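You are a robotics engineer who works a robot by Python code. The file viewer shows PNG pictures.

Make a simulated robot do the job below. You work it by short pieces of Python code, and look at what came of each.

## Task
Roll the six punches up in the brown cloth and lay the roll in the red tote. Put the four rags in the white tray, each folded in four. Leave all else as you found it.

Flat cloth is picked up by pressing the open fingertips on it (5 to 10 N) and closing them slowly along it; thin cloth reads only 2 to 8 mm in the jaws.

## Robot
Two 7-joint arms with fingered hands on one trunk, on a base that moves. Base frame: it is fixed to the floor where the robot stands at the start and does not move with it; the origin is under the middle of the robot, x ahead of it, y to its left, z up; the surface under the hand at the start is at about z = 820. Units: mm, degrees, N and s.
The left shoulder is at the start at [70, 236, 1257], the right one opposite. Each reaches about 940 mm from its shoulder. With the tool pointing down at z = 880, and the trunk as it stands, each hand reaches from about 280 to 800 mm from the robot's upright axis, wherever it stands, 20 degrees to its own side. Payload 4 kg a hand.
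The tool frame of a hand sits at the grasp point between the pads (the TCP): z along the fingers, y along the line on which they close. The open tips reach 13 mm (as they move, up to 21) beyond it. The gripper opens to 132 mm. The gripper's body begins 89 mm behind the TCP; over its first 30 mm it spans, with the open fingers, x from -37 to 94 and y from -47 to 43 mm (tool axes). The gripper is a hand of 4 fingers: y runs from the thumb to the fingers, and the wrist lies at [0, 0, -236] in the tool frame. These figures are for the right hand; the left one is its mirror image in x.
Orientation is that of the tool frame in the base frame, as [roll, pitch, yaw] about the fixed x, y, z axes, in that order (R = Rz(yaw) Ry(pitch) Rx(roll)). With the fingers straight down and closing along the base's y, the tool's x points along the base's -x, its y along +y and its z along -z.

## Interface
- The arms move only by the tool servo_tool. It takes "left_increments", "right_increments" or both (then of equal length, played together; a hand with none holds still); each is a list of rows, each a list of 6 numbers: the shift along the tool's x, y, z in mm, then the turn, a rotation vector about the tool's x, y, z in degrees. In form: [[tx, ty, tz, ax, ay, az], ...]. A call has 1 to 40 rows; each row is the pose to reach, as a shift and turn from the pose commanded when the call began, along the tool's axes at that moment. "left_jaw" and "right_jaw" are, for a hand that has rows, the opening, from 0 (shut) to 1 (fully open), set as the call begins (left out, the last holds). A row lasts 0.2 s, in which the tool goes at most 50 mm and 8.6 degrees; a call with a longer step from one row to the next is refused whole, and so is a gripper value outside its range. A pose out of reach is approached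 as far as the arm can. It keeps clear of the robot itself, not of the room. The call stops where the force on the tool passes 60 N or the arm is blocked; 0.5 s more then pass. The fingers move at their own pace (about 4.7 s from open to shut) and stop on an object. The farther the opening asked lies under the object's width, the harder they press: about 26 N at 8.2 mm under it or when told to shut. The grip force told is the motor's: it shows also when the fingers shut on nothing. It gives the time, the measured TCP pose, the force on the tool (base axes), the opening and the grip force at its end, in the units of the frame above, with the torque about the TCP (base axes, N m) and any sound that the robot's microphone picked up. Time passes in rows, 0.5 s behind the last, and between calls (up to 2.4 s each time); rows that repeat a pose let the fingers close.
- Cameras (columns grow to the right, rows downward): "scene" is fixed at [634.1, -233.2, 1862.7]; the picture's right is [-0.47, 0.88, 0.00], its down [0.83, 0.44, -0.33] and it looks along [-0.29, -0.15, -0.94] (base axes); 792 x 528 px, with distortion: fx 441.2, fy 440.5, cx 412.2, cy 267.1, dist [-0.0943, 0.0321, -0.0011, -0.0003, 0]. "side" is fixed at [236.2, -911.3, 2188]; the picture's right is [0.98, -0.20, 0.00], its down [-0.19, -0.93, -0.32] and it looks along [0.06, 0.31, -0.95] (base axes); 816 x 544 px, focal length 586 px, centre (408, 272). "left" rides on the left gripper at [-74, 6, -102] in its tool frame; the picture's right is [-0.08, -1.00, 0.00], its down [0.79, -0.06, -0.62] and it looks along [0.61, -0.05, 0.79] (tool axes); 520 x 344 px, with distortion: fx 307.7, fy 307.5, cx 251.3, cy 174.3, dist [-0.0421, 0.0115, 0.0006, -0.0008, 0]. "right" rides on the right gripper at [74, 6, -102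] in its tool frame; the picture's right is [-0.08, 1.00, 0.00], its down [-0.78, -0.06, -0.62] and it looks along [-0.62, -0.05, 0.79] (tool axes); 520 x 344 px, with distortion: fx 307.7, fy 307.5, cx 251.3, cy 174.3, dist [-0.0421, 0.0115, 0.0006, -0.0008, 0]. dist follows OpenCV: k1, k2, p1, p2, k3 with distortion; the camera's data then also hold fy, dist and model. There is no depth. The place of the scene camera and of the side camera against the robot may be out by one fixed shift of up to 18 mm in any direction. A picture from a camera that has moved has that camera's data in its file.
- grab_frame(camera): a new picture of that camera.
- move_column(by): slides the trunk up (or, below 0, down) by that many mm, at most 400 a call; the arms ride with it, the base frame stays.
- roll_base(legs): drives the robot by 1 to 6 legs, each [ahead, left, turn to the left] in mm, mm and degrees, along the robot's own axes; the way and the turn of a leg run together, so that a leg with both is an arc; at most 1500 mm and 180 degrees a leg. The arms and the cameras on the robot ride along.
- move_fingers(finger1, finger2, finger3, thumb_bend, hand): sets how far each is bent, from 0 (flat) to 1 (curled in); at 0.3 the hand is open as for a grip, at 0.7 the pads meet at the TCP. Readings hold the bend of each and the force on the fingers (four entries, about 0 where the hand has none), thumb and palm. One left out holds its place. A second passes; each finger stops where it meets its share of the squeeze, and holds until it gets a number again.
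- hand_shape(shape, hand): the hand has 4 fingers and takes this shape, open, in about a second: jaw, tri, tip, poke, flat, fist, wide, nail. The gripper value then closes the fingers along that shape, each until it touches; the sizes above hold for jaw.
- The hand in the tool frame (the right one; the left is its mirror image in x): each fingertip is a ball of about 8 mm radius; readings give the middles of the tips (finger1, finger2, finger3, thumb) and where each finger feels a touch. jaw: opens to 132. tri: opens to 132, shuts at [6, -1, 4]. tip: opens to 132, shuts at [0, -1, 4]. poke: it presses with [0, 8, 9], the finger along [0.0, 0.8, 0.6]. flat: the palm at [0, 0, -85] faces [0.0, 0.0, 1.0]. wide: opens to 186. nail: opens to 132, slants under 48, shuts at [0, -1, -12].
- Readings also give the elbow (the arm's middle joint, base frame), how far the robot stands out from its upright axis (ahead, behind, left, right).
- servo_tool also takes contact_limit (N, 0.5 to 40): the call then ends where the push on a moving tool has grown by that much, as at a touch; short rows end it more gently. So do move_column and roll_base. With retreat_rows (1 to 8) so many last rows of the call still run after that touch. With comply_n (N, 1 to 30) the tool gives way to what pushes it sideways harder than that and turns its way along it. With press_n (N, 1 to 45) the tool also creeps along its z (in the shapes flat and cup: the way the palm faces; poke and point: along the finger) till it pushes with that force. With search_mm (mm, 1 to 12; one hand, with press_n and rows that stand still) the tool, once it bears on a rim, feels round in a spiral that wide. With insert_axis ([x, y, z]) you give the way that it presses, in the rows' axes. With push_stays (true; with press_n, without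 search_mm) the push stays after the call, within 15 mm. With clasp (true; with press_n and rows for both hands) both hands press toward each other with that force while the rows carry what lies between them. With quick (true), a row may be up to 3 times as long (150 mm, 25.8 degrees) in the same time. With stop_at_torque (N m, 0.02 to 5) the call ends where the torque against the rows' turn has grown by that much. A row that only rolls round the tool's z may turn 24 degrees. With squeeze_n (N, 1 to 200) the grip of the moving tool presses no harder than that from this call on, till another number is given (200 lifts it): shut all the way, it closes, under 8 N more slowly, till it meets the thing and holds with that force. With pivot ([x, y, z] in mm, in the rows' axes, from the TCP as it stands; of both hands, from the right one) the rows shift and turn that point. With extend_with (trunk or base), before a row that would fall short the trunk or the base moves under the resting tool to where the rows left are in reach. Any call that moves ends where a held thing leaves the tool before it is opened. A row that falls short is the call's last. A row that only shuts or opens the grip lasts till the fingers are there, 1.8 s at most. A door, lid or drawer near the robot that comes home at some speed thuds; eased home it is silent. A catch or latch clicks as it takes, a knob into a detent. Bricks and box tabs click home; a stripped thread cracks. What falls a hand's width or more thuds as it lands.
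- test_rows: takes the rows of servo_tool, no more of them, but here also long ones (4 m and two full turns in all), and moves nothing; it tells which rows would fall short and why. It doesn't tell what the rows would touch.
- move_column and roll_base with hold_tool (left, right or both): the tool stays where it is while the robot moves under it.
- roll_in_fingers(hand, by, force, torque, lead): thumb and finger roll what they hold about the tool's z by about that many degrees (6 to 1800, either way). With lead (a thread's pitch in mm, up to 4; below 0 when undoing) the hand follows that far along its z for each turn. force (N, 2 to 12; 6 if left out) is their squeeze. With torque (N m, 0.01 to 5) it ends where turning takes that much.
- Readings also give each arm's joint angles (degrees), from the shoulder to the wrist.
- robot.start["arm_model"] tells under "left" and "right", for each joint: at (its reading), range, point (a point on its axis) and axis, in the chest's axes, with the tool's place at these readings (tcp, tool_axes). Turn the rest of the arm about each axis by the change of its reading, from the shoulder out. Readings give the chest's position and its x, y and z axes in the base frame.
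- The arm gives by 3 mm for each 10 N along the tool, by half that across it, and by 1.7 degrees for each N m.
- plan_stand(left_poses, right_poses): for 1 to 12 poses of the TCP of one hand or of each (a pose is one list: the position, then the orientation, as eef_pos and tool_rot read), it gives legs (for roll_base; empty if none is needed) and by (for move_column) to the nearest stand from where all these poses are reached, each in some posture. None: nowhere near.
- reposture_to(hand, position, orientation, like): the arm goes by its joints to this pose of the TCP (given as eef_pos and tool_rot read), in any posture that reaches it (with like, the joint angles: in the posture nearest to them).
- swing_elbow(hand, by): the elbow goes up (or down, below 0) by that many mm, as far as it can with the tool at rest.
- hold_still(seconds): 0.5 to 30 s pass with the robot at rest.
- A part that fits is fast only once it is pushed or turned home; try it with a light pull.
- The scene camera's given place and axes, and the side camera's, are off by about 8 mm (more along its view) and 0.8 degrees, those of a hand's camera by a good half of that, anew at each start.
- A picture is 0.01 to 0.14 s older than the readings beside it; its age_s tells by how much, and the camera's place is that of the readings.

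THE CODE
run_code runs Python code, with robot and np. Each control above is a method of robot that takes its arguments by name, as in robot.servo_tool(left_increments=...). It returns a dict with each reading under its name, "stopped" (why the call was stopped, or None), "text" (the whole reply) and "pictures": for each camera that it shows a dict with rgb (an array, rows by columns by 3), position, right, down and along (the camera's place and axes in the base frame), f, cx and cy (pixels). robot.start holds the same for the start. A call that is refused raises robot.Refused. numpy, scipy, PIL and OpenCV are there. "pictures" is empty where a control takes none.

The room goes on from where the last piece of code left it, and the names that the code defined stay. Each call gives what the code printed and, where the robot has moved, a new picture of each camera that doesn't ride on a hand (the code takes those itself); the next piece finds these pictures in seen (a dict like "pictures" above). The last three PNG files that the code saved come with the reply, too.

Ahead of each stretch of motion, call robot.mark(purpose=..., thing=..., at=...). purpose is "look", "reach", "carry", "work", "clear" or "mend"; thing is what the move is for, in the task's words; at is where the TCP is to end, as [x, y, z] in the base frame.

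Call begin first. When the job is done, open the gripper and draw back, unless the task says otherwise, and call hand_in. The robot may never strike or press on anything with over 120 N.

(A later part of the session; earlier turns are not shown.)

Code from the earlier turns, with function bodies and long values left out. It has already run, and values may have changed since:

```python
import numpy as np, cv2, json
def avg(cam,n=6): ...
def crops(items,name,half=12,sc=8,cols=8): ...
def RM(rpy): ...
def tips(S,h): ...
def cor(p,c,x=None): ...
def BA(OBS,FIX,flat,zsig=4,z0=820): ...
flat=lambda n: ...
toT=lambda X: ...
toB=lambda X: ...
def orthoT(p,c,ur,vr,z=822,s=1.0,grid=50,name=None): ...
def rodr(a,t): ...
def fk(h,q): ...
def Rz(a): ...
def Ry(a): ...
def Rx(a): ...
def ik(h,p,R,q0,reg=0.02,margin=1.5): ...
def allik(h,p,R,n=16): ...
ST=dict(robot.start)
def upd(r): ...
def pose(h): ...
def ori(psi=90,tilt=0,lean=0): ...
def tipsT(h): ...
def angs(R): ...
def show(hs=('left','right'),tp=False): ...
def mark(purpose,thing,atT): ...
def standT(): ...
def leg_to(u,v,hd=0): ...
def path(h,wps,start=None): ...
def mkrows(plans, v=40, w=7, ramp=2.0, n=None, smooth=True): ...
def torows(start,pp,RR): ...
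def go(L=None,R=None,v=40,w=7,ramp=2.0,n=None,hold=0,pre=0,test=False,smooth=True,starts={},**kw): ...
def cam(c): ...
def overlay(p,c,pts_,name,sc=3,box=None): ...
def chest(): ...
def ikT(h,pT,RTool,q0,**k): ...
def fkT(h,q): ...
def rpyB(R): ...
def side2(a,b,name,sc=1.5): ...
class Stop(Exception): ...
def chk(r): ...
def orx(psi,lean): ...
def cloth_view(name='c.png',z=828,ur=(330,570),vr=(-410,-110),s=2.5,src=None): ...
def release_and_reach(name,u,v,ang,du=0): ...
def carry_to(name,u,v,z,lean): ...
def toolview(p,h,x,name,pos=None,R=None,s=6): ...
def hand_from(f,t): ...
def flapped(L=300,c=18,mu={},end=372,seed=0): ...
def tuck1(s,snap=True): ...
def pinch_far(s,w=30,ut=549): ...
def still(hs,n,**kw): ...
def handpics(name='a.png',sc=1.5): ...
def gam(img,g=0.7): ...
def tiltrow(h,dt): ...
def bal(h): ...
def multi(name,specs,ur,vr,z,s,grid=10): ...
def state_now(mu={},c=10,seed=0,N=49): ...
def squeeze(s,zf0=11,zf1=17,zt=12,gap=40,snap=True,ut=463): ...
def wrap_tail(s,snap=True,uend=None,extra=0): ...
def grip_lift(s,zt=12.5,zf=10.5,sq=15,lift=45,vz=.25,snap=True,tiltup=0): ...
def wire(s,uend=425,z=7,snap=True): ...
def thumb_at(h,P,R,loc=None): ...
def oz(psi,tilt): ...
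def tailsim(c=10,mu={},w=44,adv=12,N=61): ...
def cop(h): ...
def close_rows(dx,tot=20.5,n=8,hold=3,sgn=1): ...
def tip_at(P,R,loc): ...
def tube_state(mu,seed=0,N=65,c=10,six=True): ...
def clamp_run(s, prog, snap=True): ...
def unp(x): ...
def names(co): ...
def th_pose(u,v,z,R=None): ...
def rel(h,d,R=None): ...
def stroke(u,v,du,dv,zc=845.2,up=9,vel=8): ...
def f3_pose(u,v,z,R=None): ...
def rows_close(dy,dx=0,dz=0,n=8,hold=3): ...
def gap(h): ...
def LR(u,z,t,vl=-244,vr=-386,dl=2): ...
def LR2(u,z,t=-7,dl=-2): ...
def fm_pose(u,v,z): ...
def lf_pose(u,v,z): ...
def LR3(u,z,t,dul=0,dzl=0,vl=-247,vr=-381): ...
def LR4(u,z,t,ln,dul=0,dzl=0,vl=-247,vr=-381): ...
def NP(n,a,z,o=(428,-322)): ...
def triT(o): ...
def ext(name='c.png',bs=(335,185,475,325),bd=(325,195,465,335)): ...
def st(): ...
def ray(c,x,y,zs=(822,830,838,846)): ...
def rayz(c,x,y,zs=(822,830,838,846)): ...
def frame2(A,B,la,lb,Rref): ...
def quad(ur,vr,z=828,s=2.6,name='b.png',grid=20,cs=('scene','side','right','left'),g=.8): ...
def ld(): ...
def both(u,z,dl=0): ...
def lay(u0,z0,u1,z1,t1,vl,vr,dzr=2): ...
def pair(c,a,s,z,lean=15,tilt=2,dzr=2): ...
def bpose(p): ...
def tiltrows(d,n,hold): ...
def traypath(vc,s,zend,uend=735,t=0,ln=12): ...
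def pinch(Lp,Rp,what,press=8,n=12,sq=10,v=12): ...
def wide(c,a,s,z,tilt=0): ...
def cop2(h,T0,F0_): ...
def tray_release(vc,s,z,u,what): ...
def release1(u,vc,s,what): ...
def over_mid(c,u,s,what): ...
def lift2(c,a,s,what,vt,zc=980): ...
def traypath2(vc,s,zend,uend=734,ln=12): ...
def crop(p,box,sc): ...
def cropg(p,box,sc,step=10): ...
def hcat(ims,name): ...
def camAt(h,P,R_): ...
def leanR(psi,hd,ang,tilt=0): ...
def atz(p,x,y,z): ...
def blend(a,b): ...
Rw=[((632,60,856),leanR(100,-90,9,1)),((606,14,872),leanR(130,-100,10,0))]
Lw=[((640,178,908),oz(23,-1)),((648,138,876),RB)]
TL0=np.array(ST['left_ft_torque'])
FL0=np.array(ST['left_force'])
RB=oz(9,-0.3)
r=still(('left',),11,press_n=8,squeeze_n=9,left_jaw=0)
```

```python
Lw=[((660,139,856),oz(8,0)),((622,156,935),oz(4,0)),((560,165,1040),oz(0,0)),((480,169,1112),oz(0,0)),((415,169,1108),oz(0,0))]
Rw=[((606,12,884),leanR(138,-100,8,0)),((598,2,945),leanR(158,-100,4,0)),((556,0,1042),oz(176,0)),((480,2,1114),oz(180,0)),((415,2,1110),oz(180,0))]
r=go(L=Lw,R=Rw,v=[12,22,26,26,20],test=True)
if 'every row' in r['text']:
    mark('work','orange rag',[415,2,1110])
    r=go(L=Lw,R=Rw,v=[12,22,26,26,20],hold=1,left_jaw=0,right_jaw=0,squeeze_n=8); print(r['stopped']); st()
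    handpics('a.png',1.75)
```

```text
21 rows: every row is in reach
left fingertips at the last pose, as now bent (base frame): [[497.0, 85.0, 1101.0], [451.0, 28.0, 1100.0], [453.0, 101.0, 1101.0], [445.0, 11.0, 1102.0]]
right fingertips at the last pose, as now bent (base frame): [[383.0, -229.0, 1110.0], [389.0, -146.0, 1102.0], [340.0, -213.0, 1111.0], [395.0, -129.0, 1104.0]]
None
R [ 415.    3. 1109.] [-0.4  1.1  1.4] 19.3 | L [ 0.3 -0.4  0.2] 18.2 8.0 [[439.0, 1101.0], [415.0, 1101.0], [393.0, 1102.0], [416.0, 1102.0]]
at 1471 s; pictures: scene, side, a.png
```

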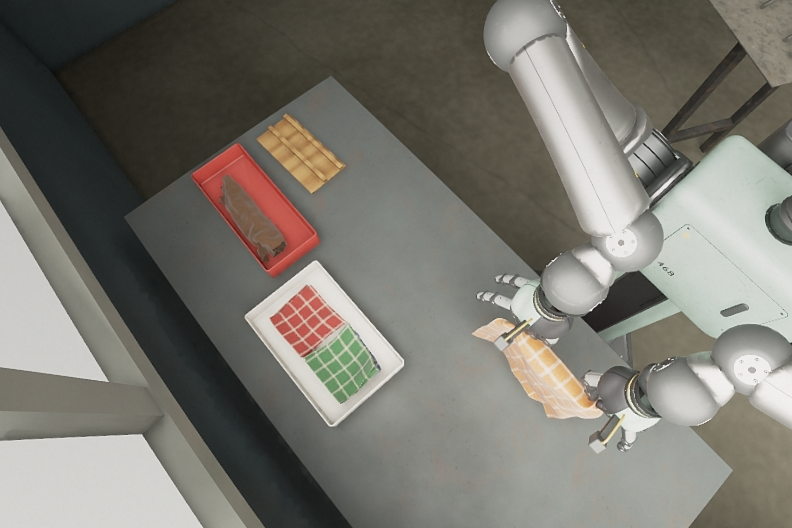

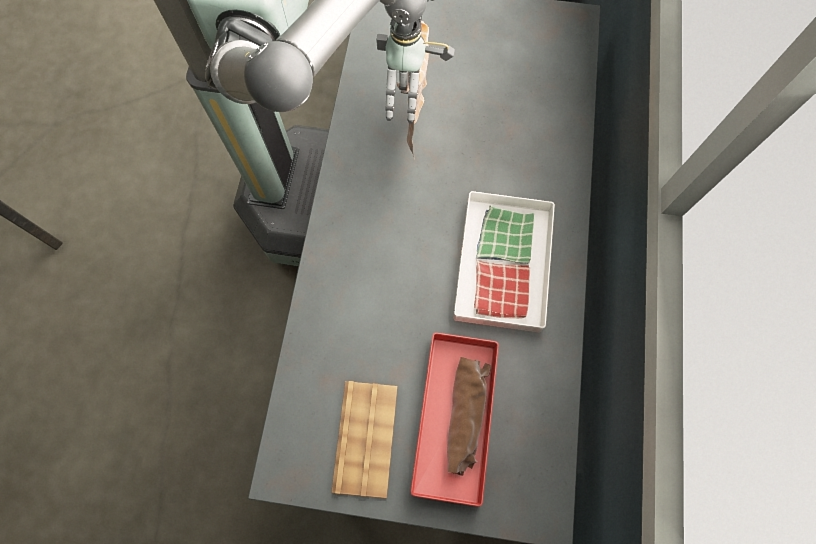

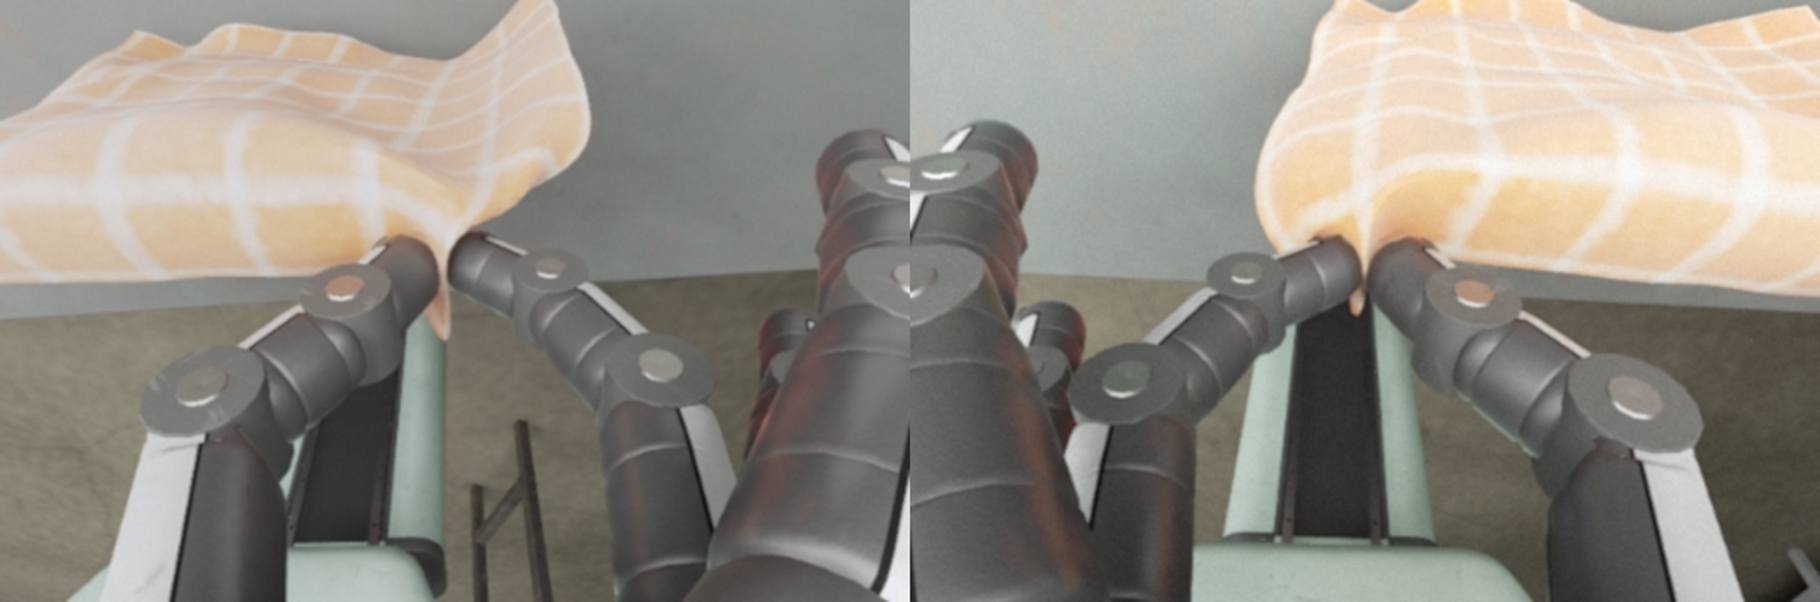

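```python
Lw=[];Rw=[]
for u,z in [(392,1082),(402,1052),(460,1000),(525,940),(572,893),(586,876)]:
    Lw.append(((u,181,z),oz(0,0))); Rw.append(((u,16,z+2),oz(180,0)))
r=go(L=Lw,R=Rw,v=18,test=True)
if 'every row' in r['text']:
    mark('work','orange rag',[586,16,878])
    r=go(L=Lw,R=Rw,v=18,left_jaw=0,right_jaw=0,squeeze_n=8); print(r['stopped']); st()
    handpics('a.png',1.75)
    quad((370,640),(-60,260),z=823,s=2.4,name='b.png')
```

```text
20 rows: every row is in reach
left fingertips at the last pose, as now bent (base frame): [[661.0, 38.0, 872.0], [616.0, -20.0, 871.0], [618.0, 53.0, 872.0], [610.0, -38.0, 872.0]]
right fingertips at the last pose, as now bent (base frame): [[548.0, -275.0, 879.0], [554.0, -192.0, 871.0], [505.0, -259.0, 880.0], [560.0, -175.0, 874.0]]
None
R [585.  15. 878.] [-0.3  1.3  1.6] 19.3 | L [ 0.1 -0.9  0.4] 18.2 7.9 [[609.0, 872.0], [585.0, 872.0], [562.0, 872.0], [586.0, 872.0]]
at 1483 s; pictures: scene, side, a.png, b.png
```

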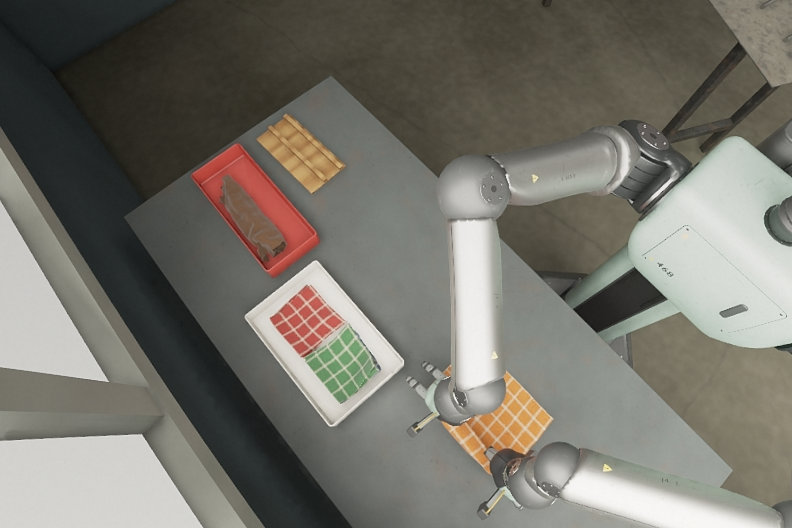

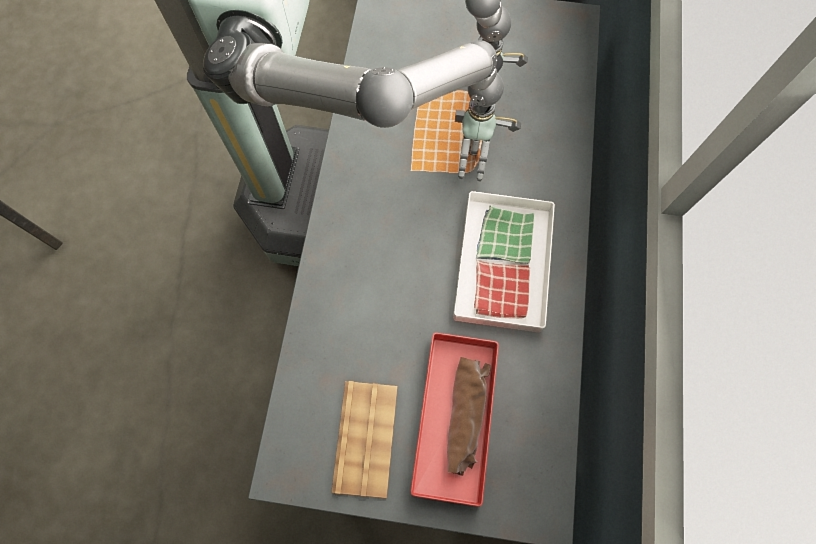

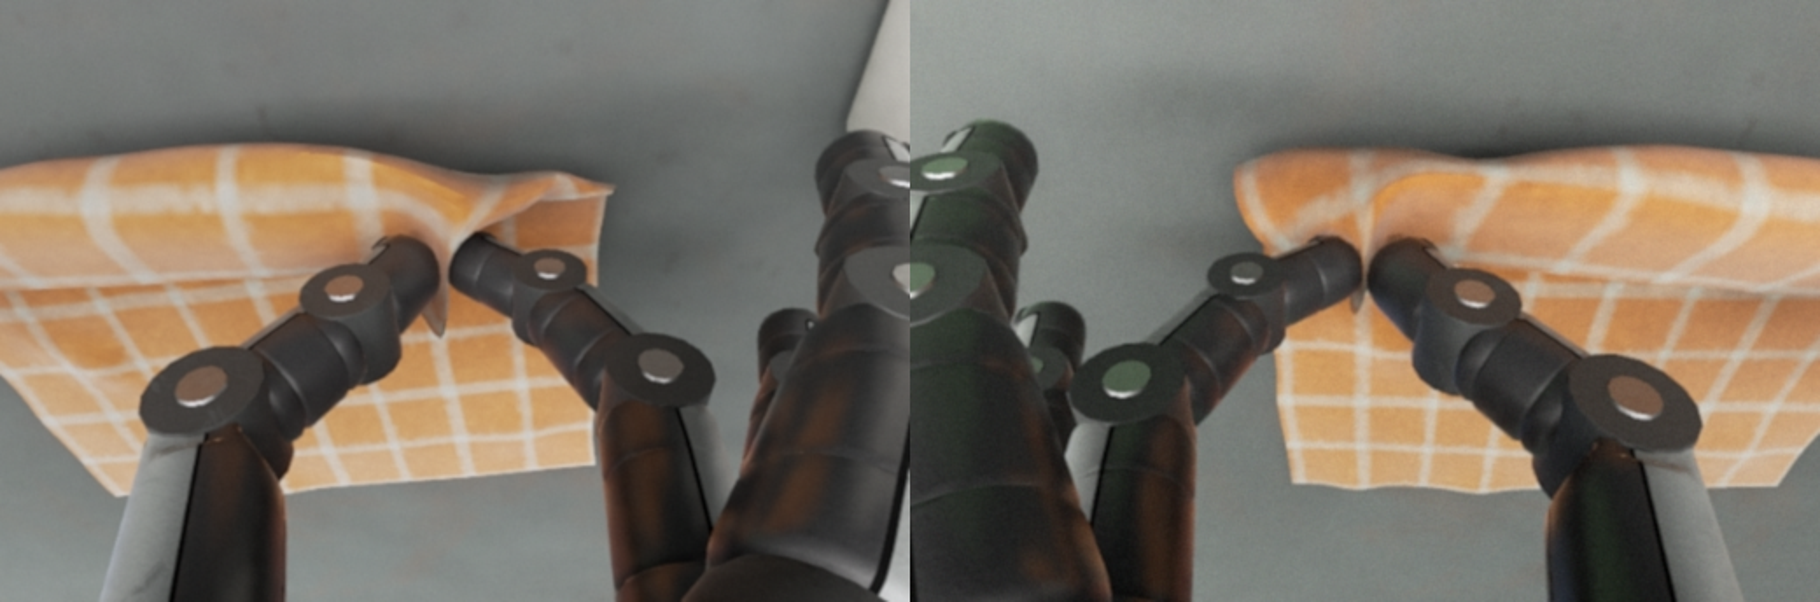

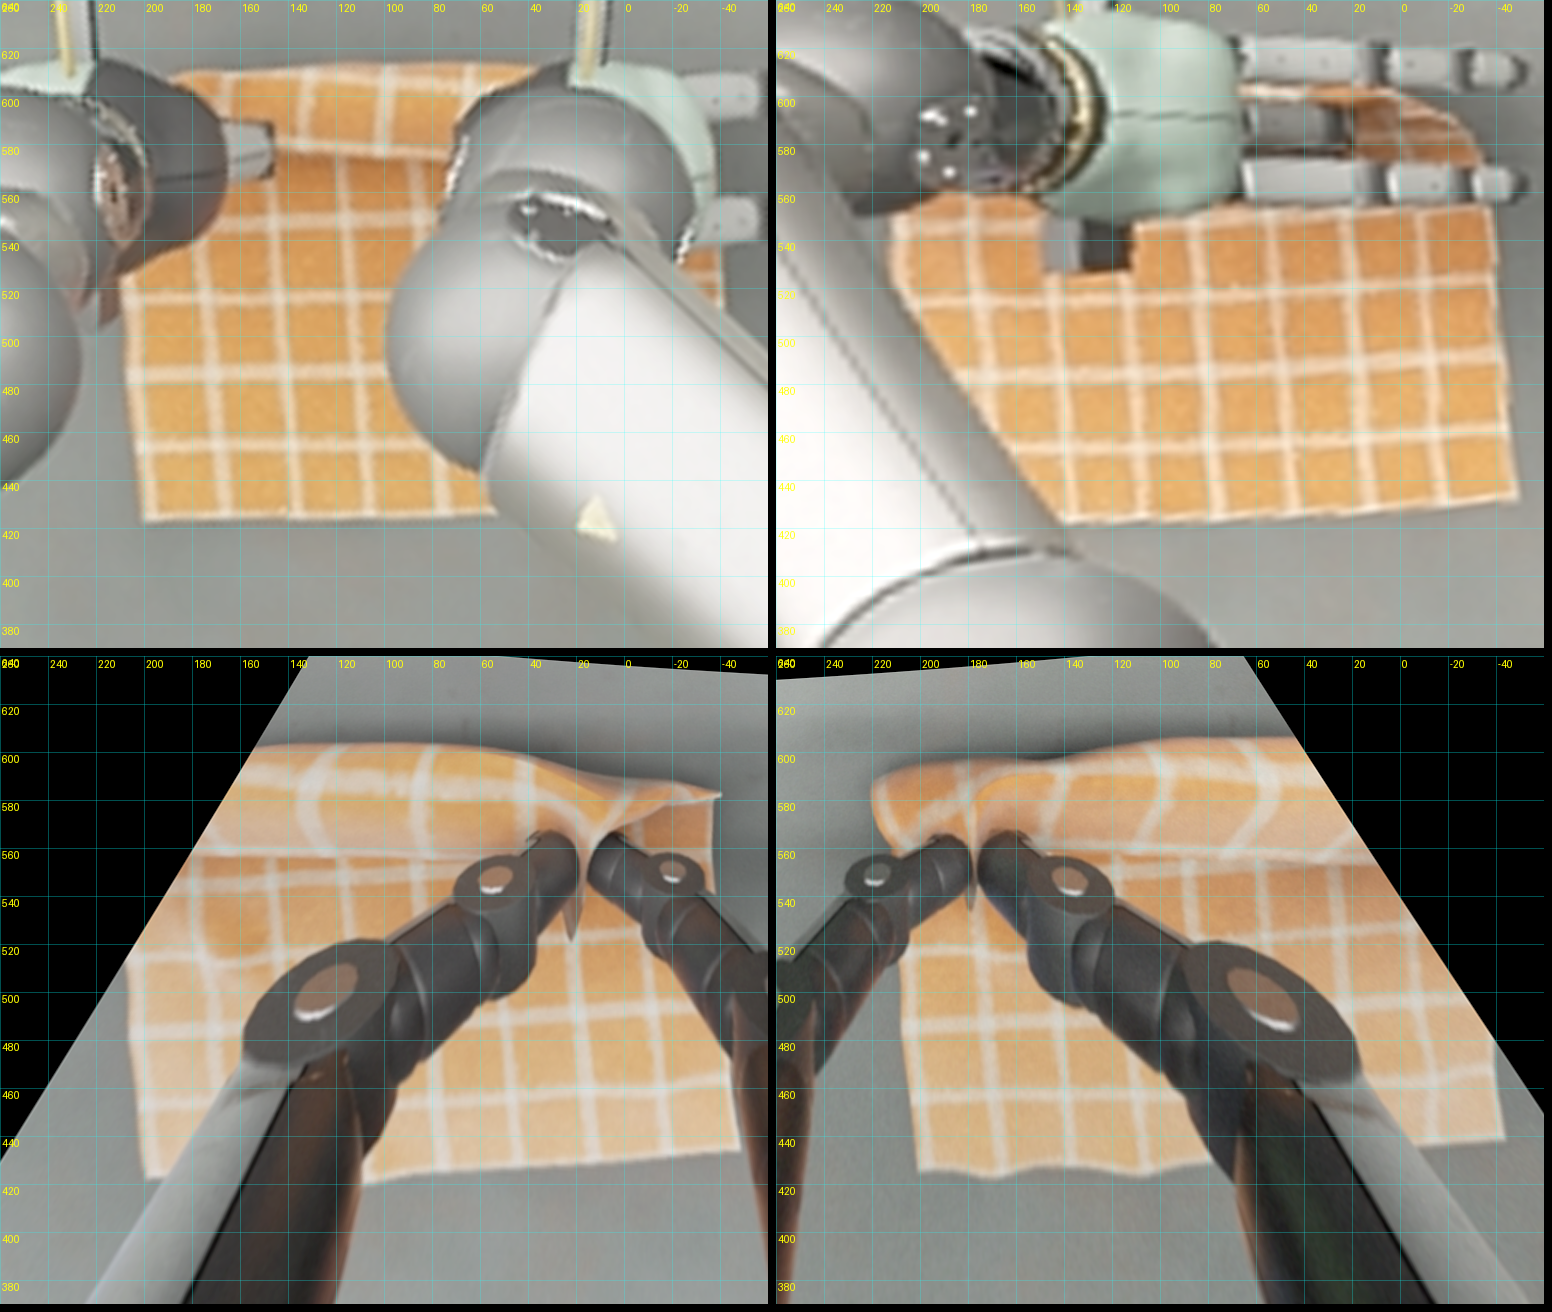

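```python
Lw=[];Rw=[]
for u,z,f in [(545,868,0.27),(490,858,0.65),(455,850,0.9),(442,843,1)]:
    Lw.append(((u-5*f,181-22*f,z),oz(3*f,0))); Rw.append(((u+6*f,16-21*f,z+2),oz(180+3*f,0)))
r=go(L=Lw,R=Rw,v=15,test=True)
if 'every row' in r['text']:
    mark('work','orange rag',[448,-5,845])
    r=go(L=Lw,R=Rw,v=15,left_jaw=0,right_jaw=0,squeeze_n=8); print(r['stopped']); st()
    handpics('a.png',1.75)
    quad((370,640),(-60,260),z=827,s=2.4,name='b.png')
```

```text
13 rows: every row is in reach
left fingertips at the last pose, as now bent (base frame): [[510.0, 69.0, 839.0], [468.0, 10.0, 838.0], [466.0, 82.0, 839.0], [463.0, -8.0, 839.0]]
right fingertips at the last pose, as now bent (base frame): [[417.0, -247.0, 846.0], [418.0, -164.0, 838.0], [373.0, -234.0, 847.0], [423.0, -147.0, 841.0]]
None
R [447.  -5. 845.] [-0.2  1.   1.5] 18.1 | L [ 0.5 -0.1  0.6] 18.2 7.8 [[456.0, 839.0], [436.0, 838.0], [410.0, 839.0], [437.0, 839.0]]
at 1488 s; pictures: scene, side, a.png, b.png
```

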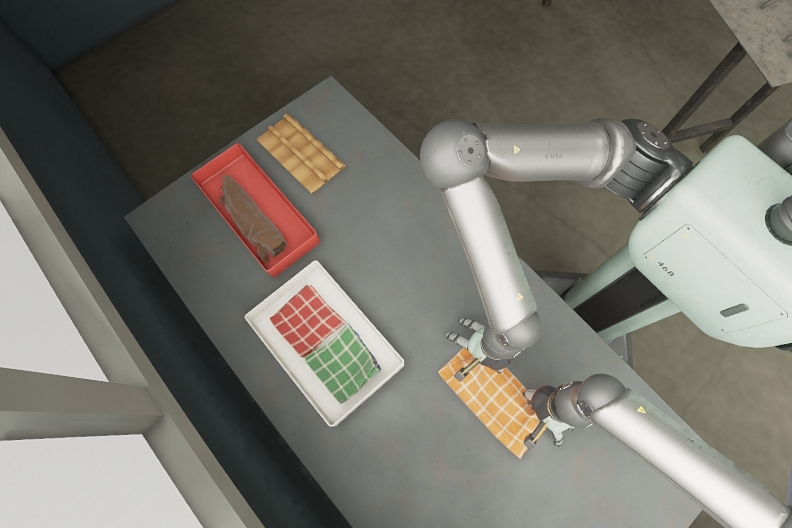

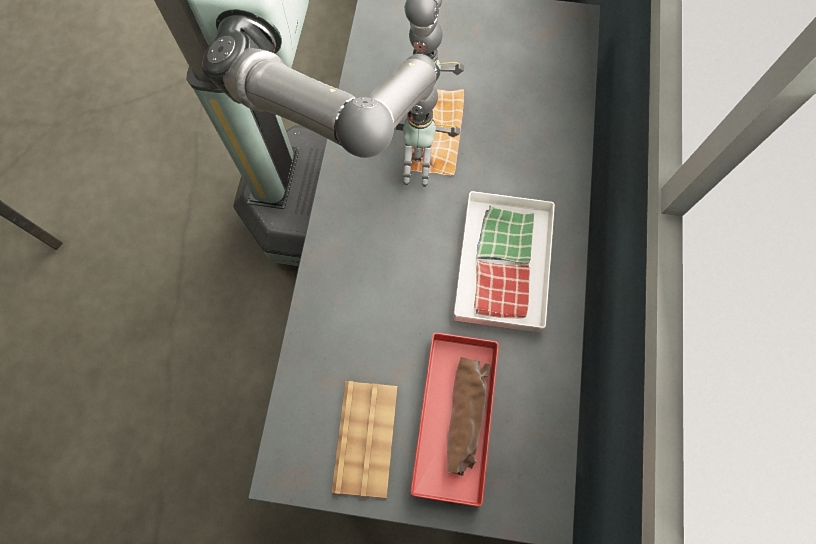

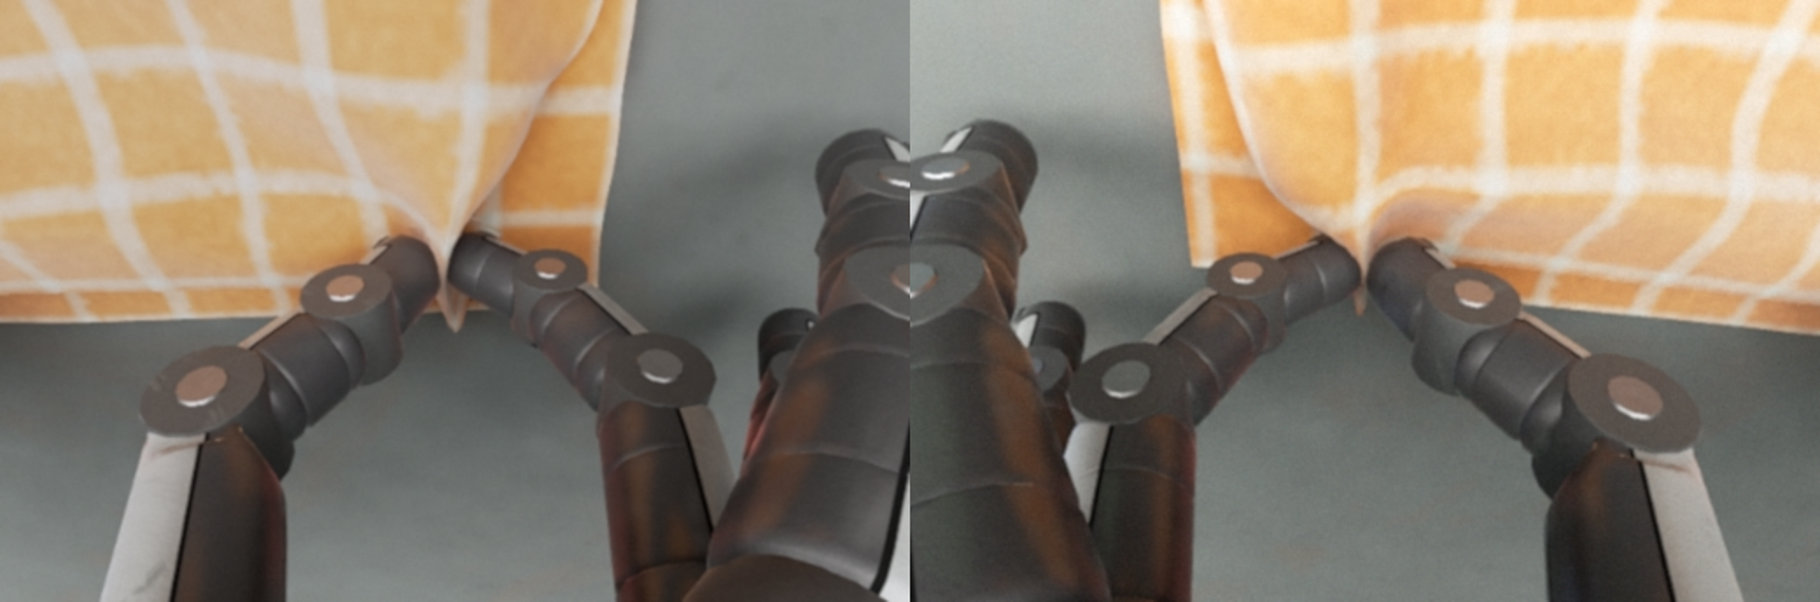

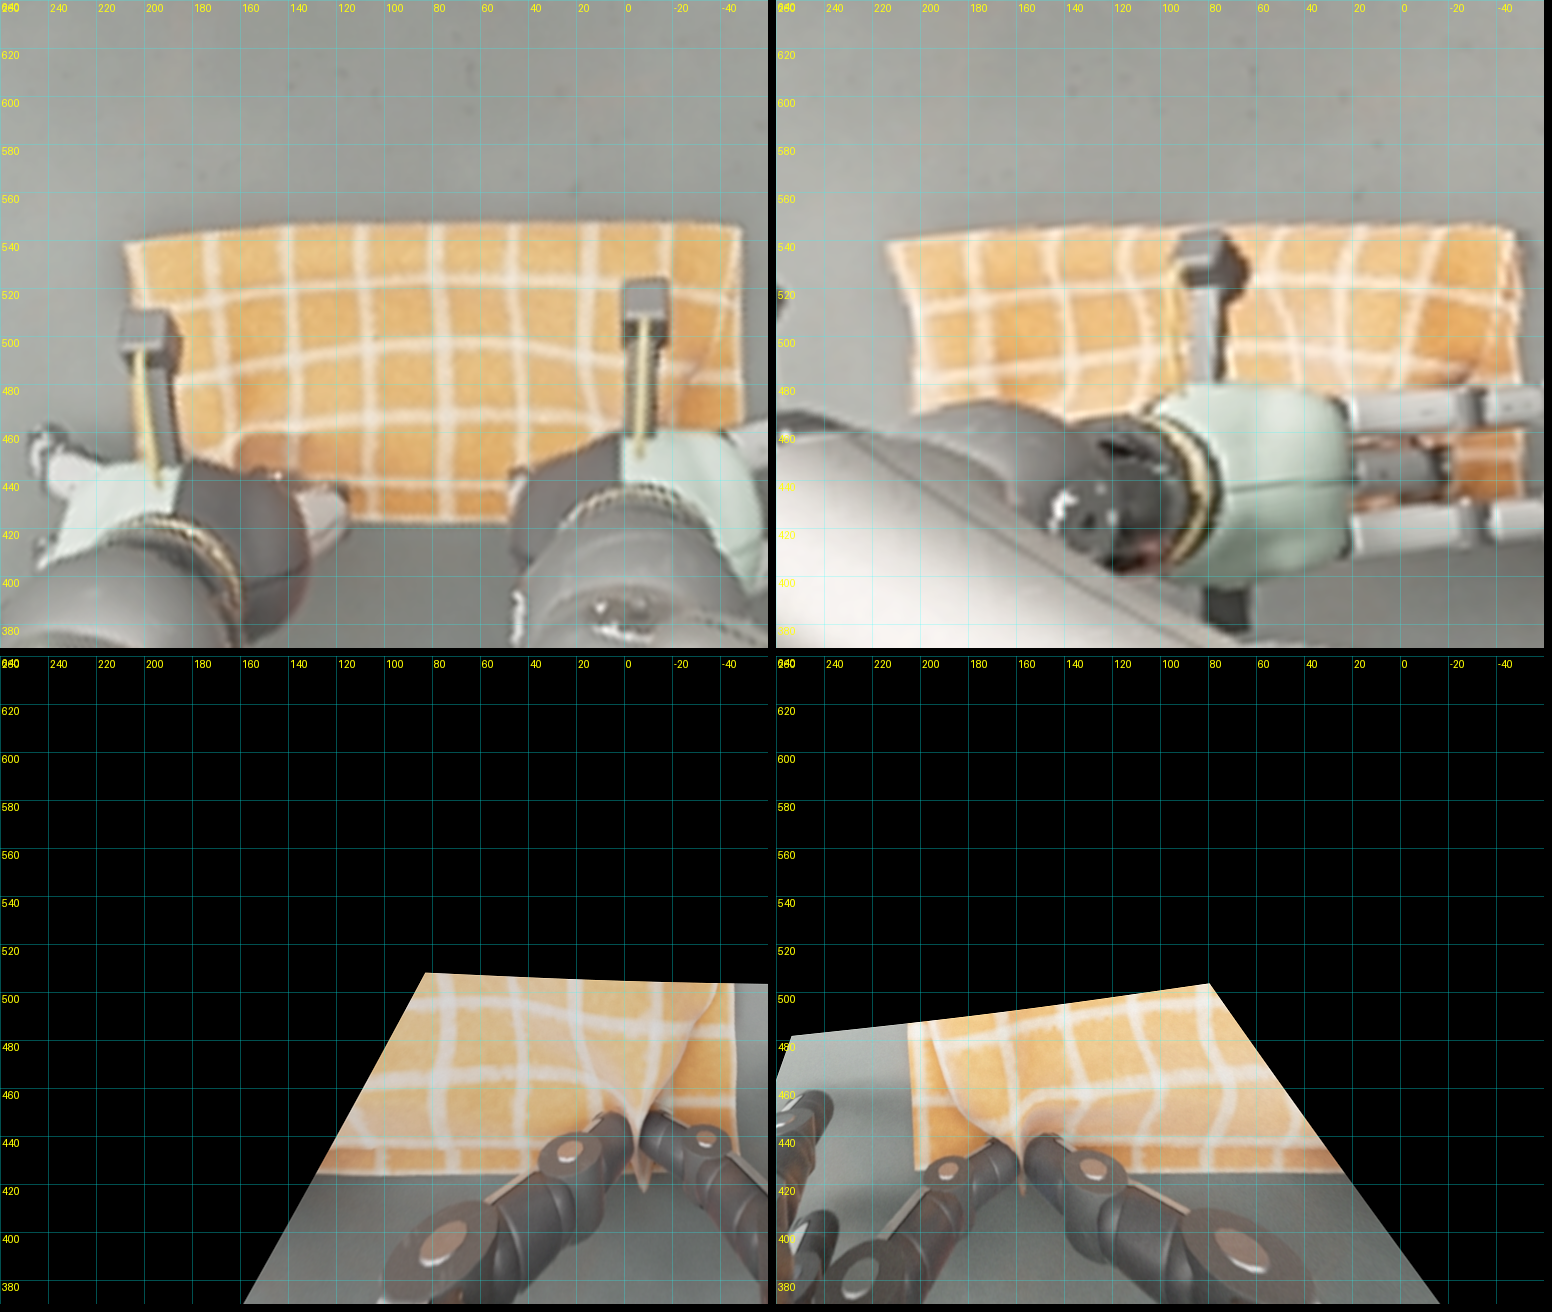

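```python
r=go(L=[((430,159,843),oz(3,0))],R=[((437,-5,845),oz(183,0))],n=3,left_jaw=0,right_jaw=0,squeeze_n=8); chk(r)
mark('clear','orange rag',[437,-12,880])
r=go(L=[((430,162,846),oz(3,0)),((430,166,852),oz(3,0))],R=[((437,-8,848),oz(183,0)),((437,-12,854),oz(183,0))],n=5,hold=1,left_jaw=0.2,right_jaw=0.2); print(r['stopped'])
r=go(L=[((440,168,892),oz(2,0))],R=[((430,-14,894),oz(172,0))],v=14); print(r['stopped']); st()
handpics('a.png',1.75)
quad((390,570),(-70,230),z=827,s=2.8,name='b.png')
```

```text
None
None
R [429. -13. 895.] [-0.2  1.   1.5] 44.3 | L [-0.1 -0.   0.1] 44.3 0.0 [[459.0, 905.0], [439.0, 887.0], [413.0, 905.0], [441.0, 888.0]]
at 1492 s; pictures: scene, side, a.png, b.png
```

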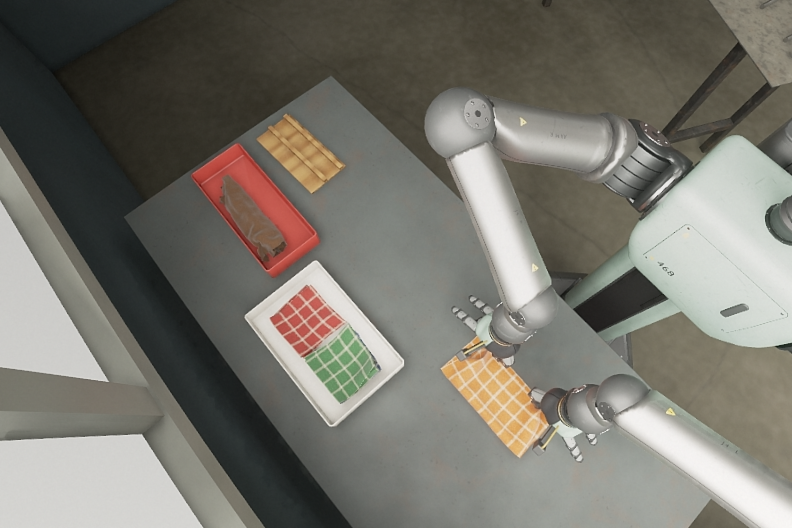

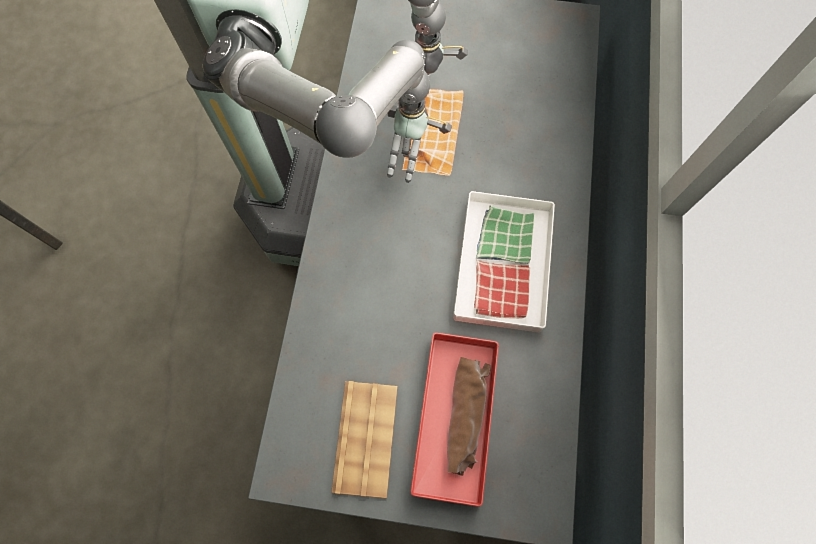

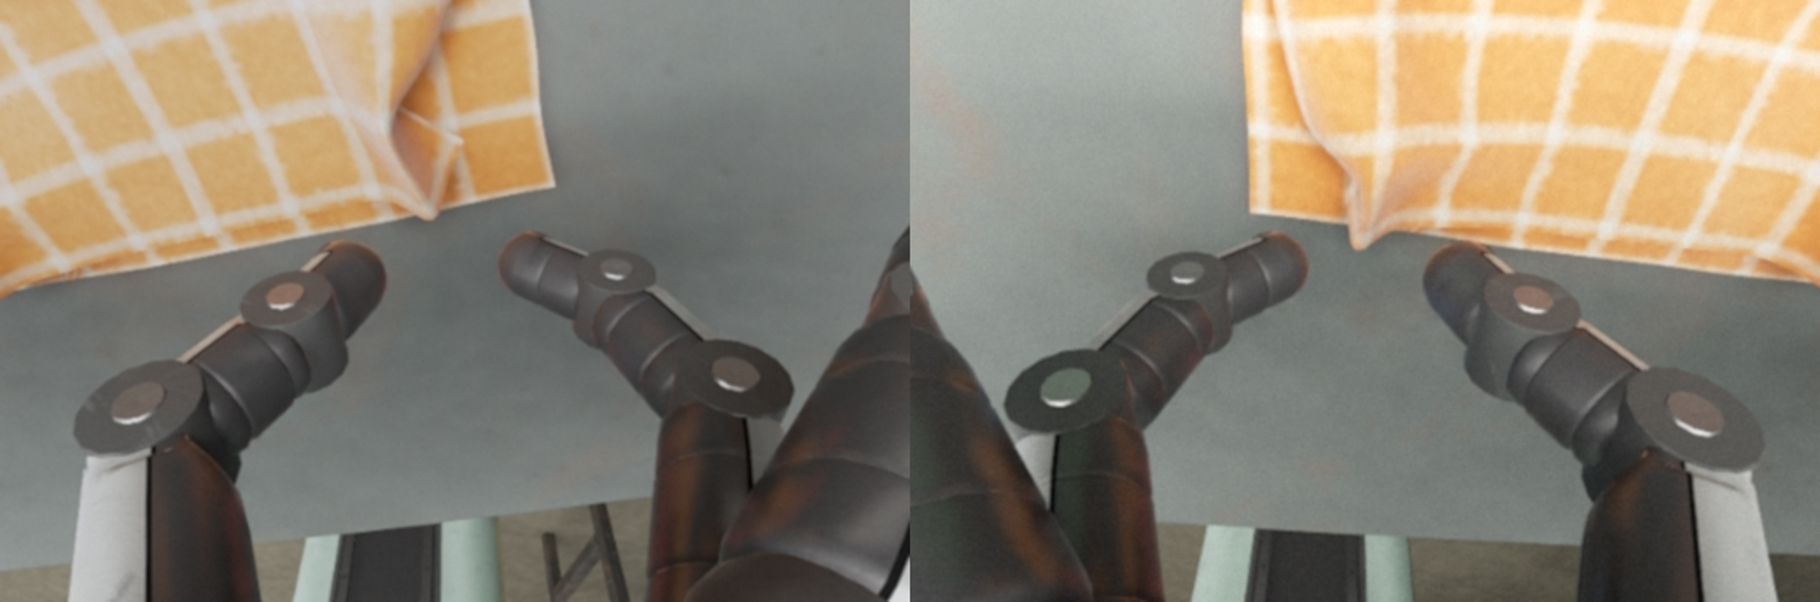

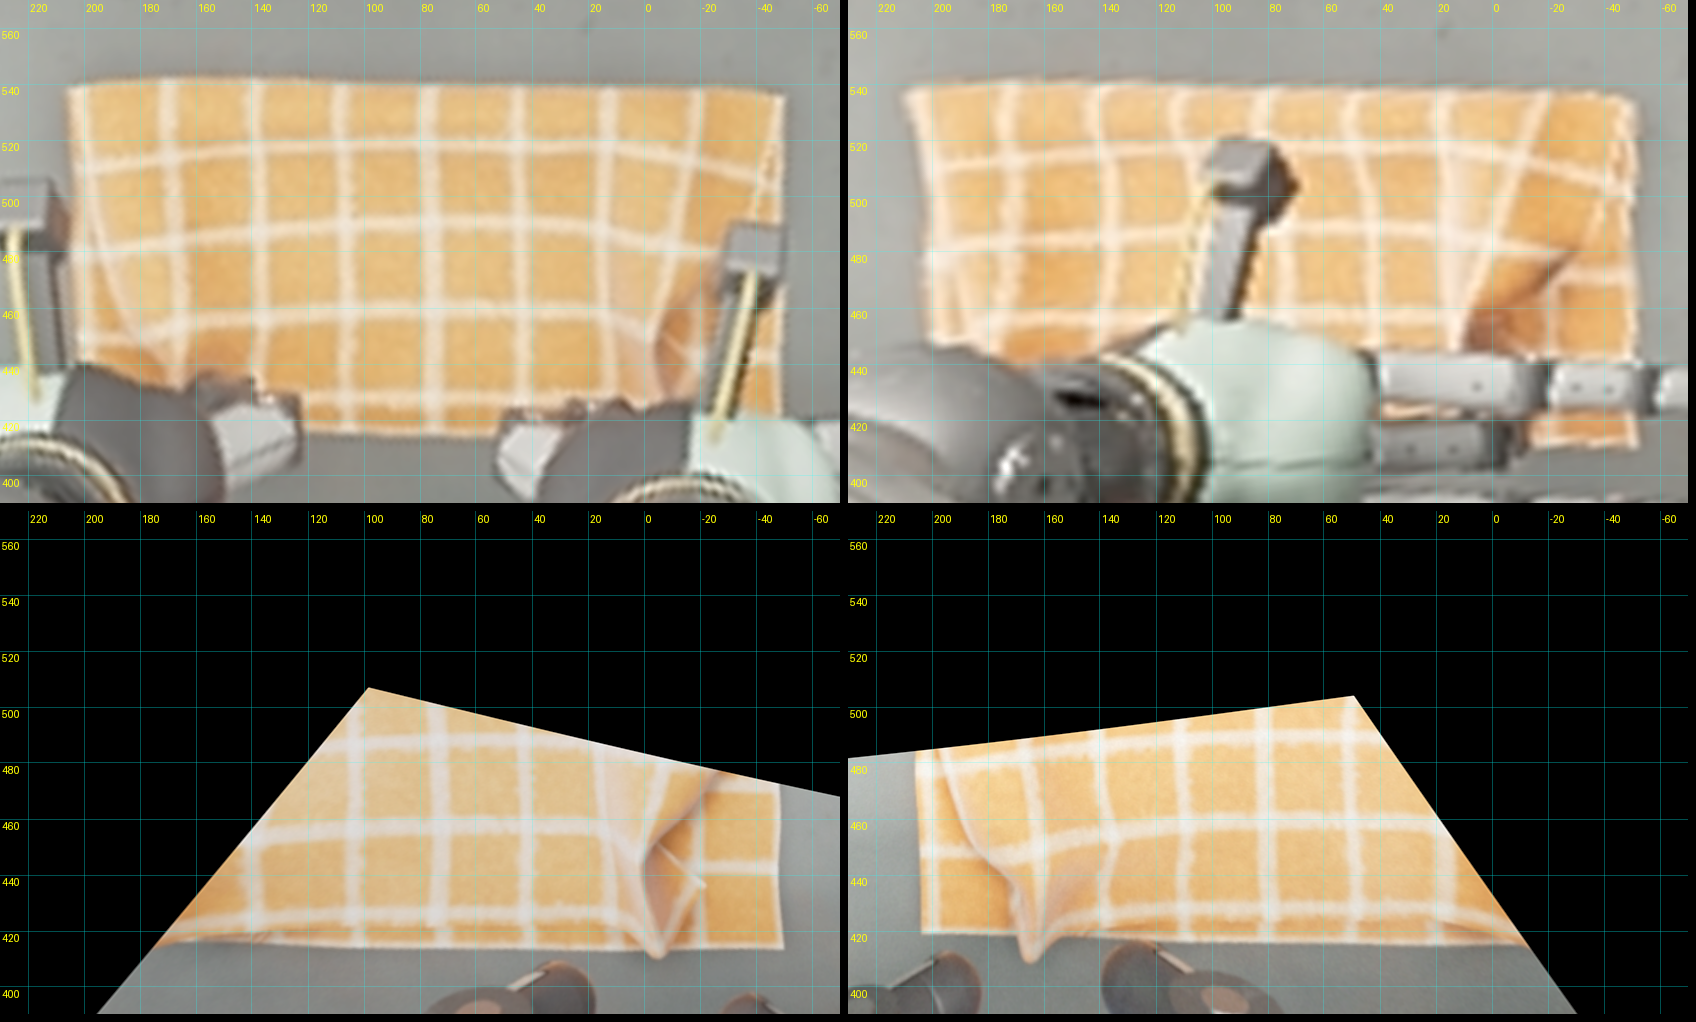

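```python
b=pair((481.5,76),-90,94,872,12.5,0)
Lw=[((482,152,896),leanR(1,0,5)),((520,108,888),leanR(0,0,10)),b[0]]
Rw=[((420,0,898),leanR(118,180,2)),((424,42,892),leanR(56,180,7)),b[1]]
r=go(L=Lw,R=Rw,v=30,w=8,test=True)
if 'every row' in r['text']:
    mark('reach','orange rag',[438,76,837])
    r=go(L=Lw,R=Rw,v=30,w=8,hold=1,left_jaw=0.27,right_jaw=0.27); print(r['stopped']); show()
    handpics('a.png',1.75)
    quad((390,570),(-70,230),z=827,s=2.8,name='b.png',cs=('right','left'))
```

```text
24 rows: every row is in reach
left fingertips at the last pose, as now bent (base frame): [[582.0, -20.0, 879.0], [529.0, -88.0, 868.0], [539.0, -4.0, 889.0], [514.0, -129.0, 869.0]]
right fingertips at the last pose, as now bent (base frame): [[446.0, 29.0, 880.0], [444.0, -56.0, 868.0], [489.0, 14.0, 890.0], [428.0, -98.0, 870.0]]
None
left T [528.   75.6 872.3] psi,tilt,lean [-0.4 12.4 -0. ] F [0.3 0.1 0.5] w 34.7 g 0.1 ff [0.0, 0.1, 0.1, 0.0, 0.1, 0.0] q [ 108.  -11. -124.   70.  -61.   41.  -97.]
right T [435.1  75.7 874.1] psi,tilt,lean [ -0.2 -12.6   0.1] F [-0.1  0.7  1.2] w 36.0 g 0.1 ff [0.0, 0.0, 0.1, 0.0, 0.0, 0.0] q [ 108.   21. -113.  130.  -70.   -9.  106.]
t 1497.8 stopped None []
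at 1498 s; pictures: scene, side, a.png, b.png
```

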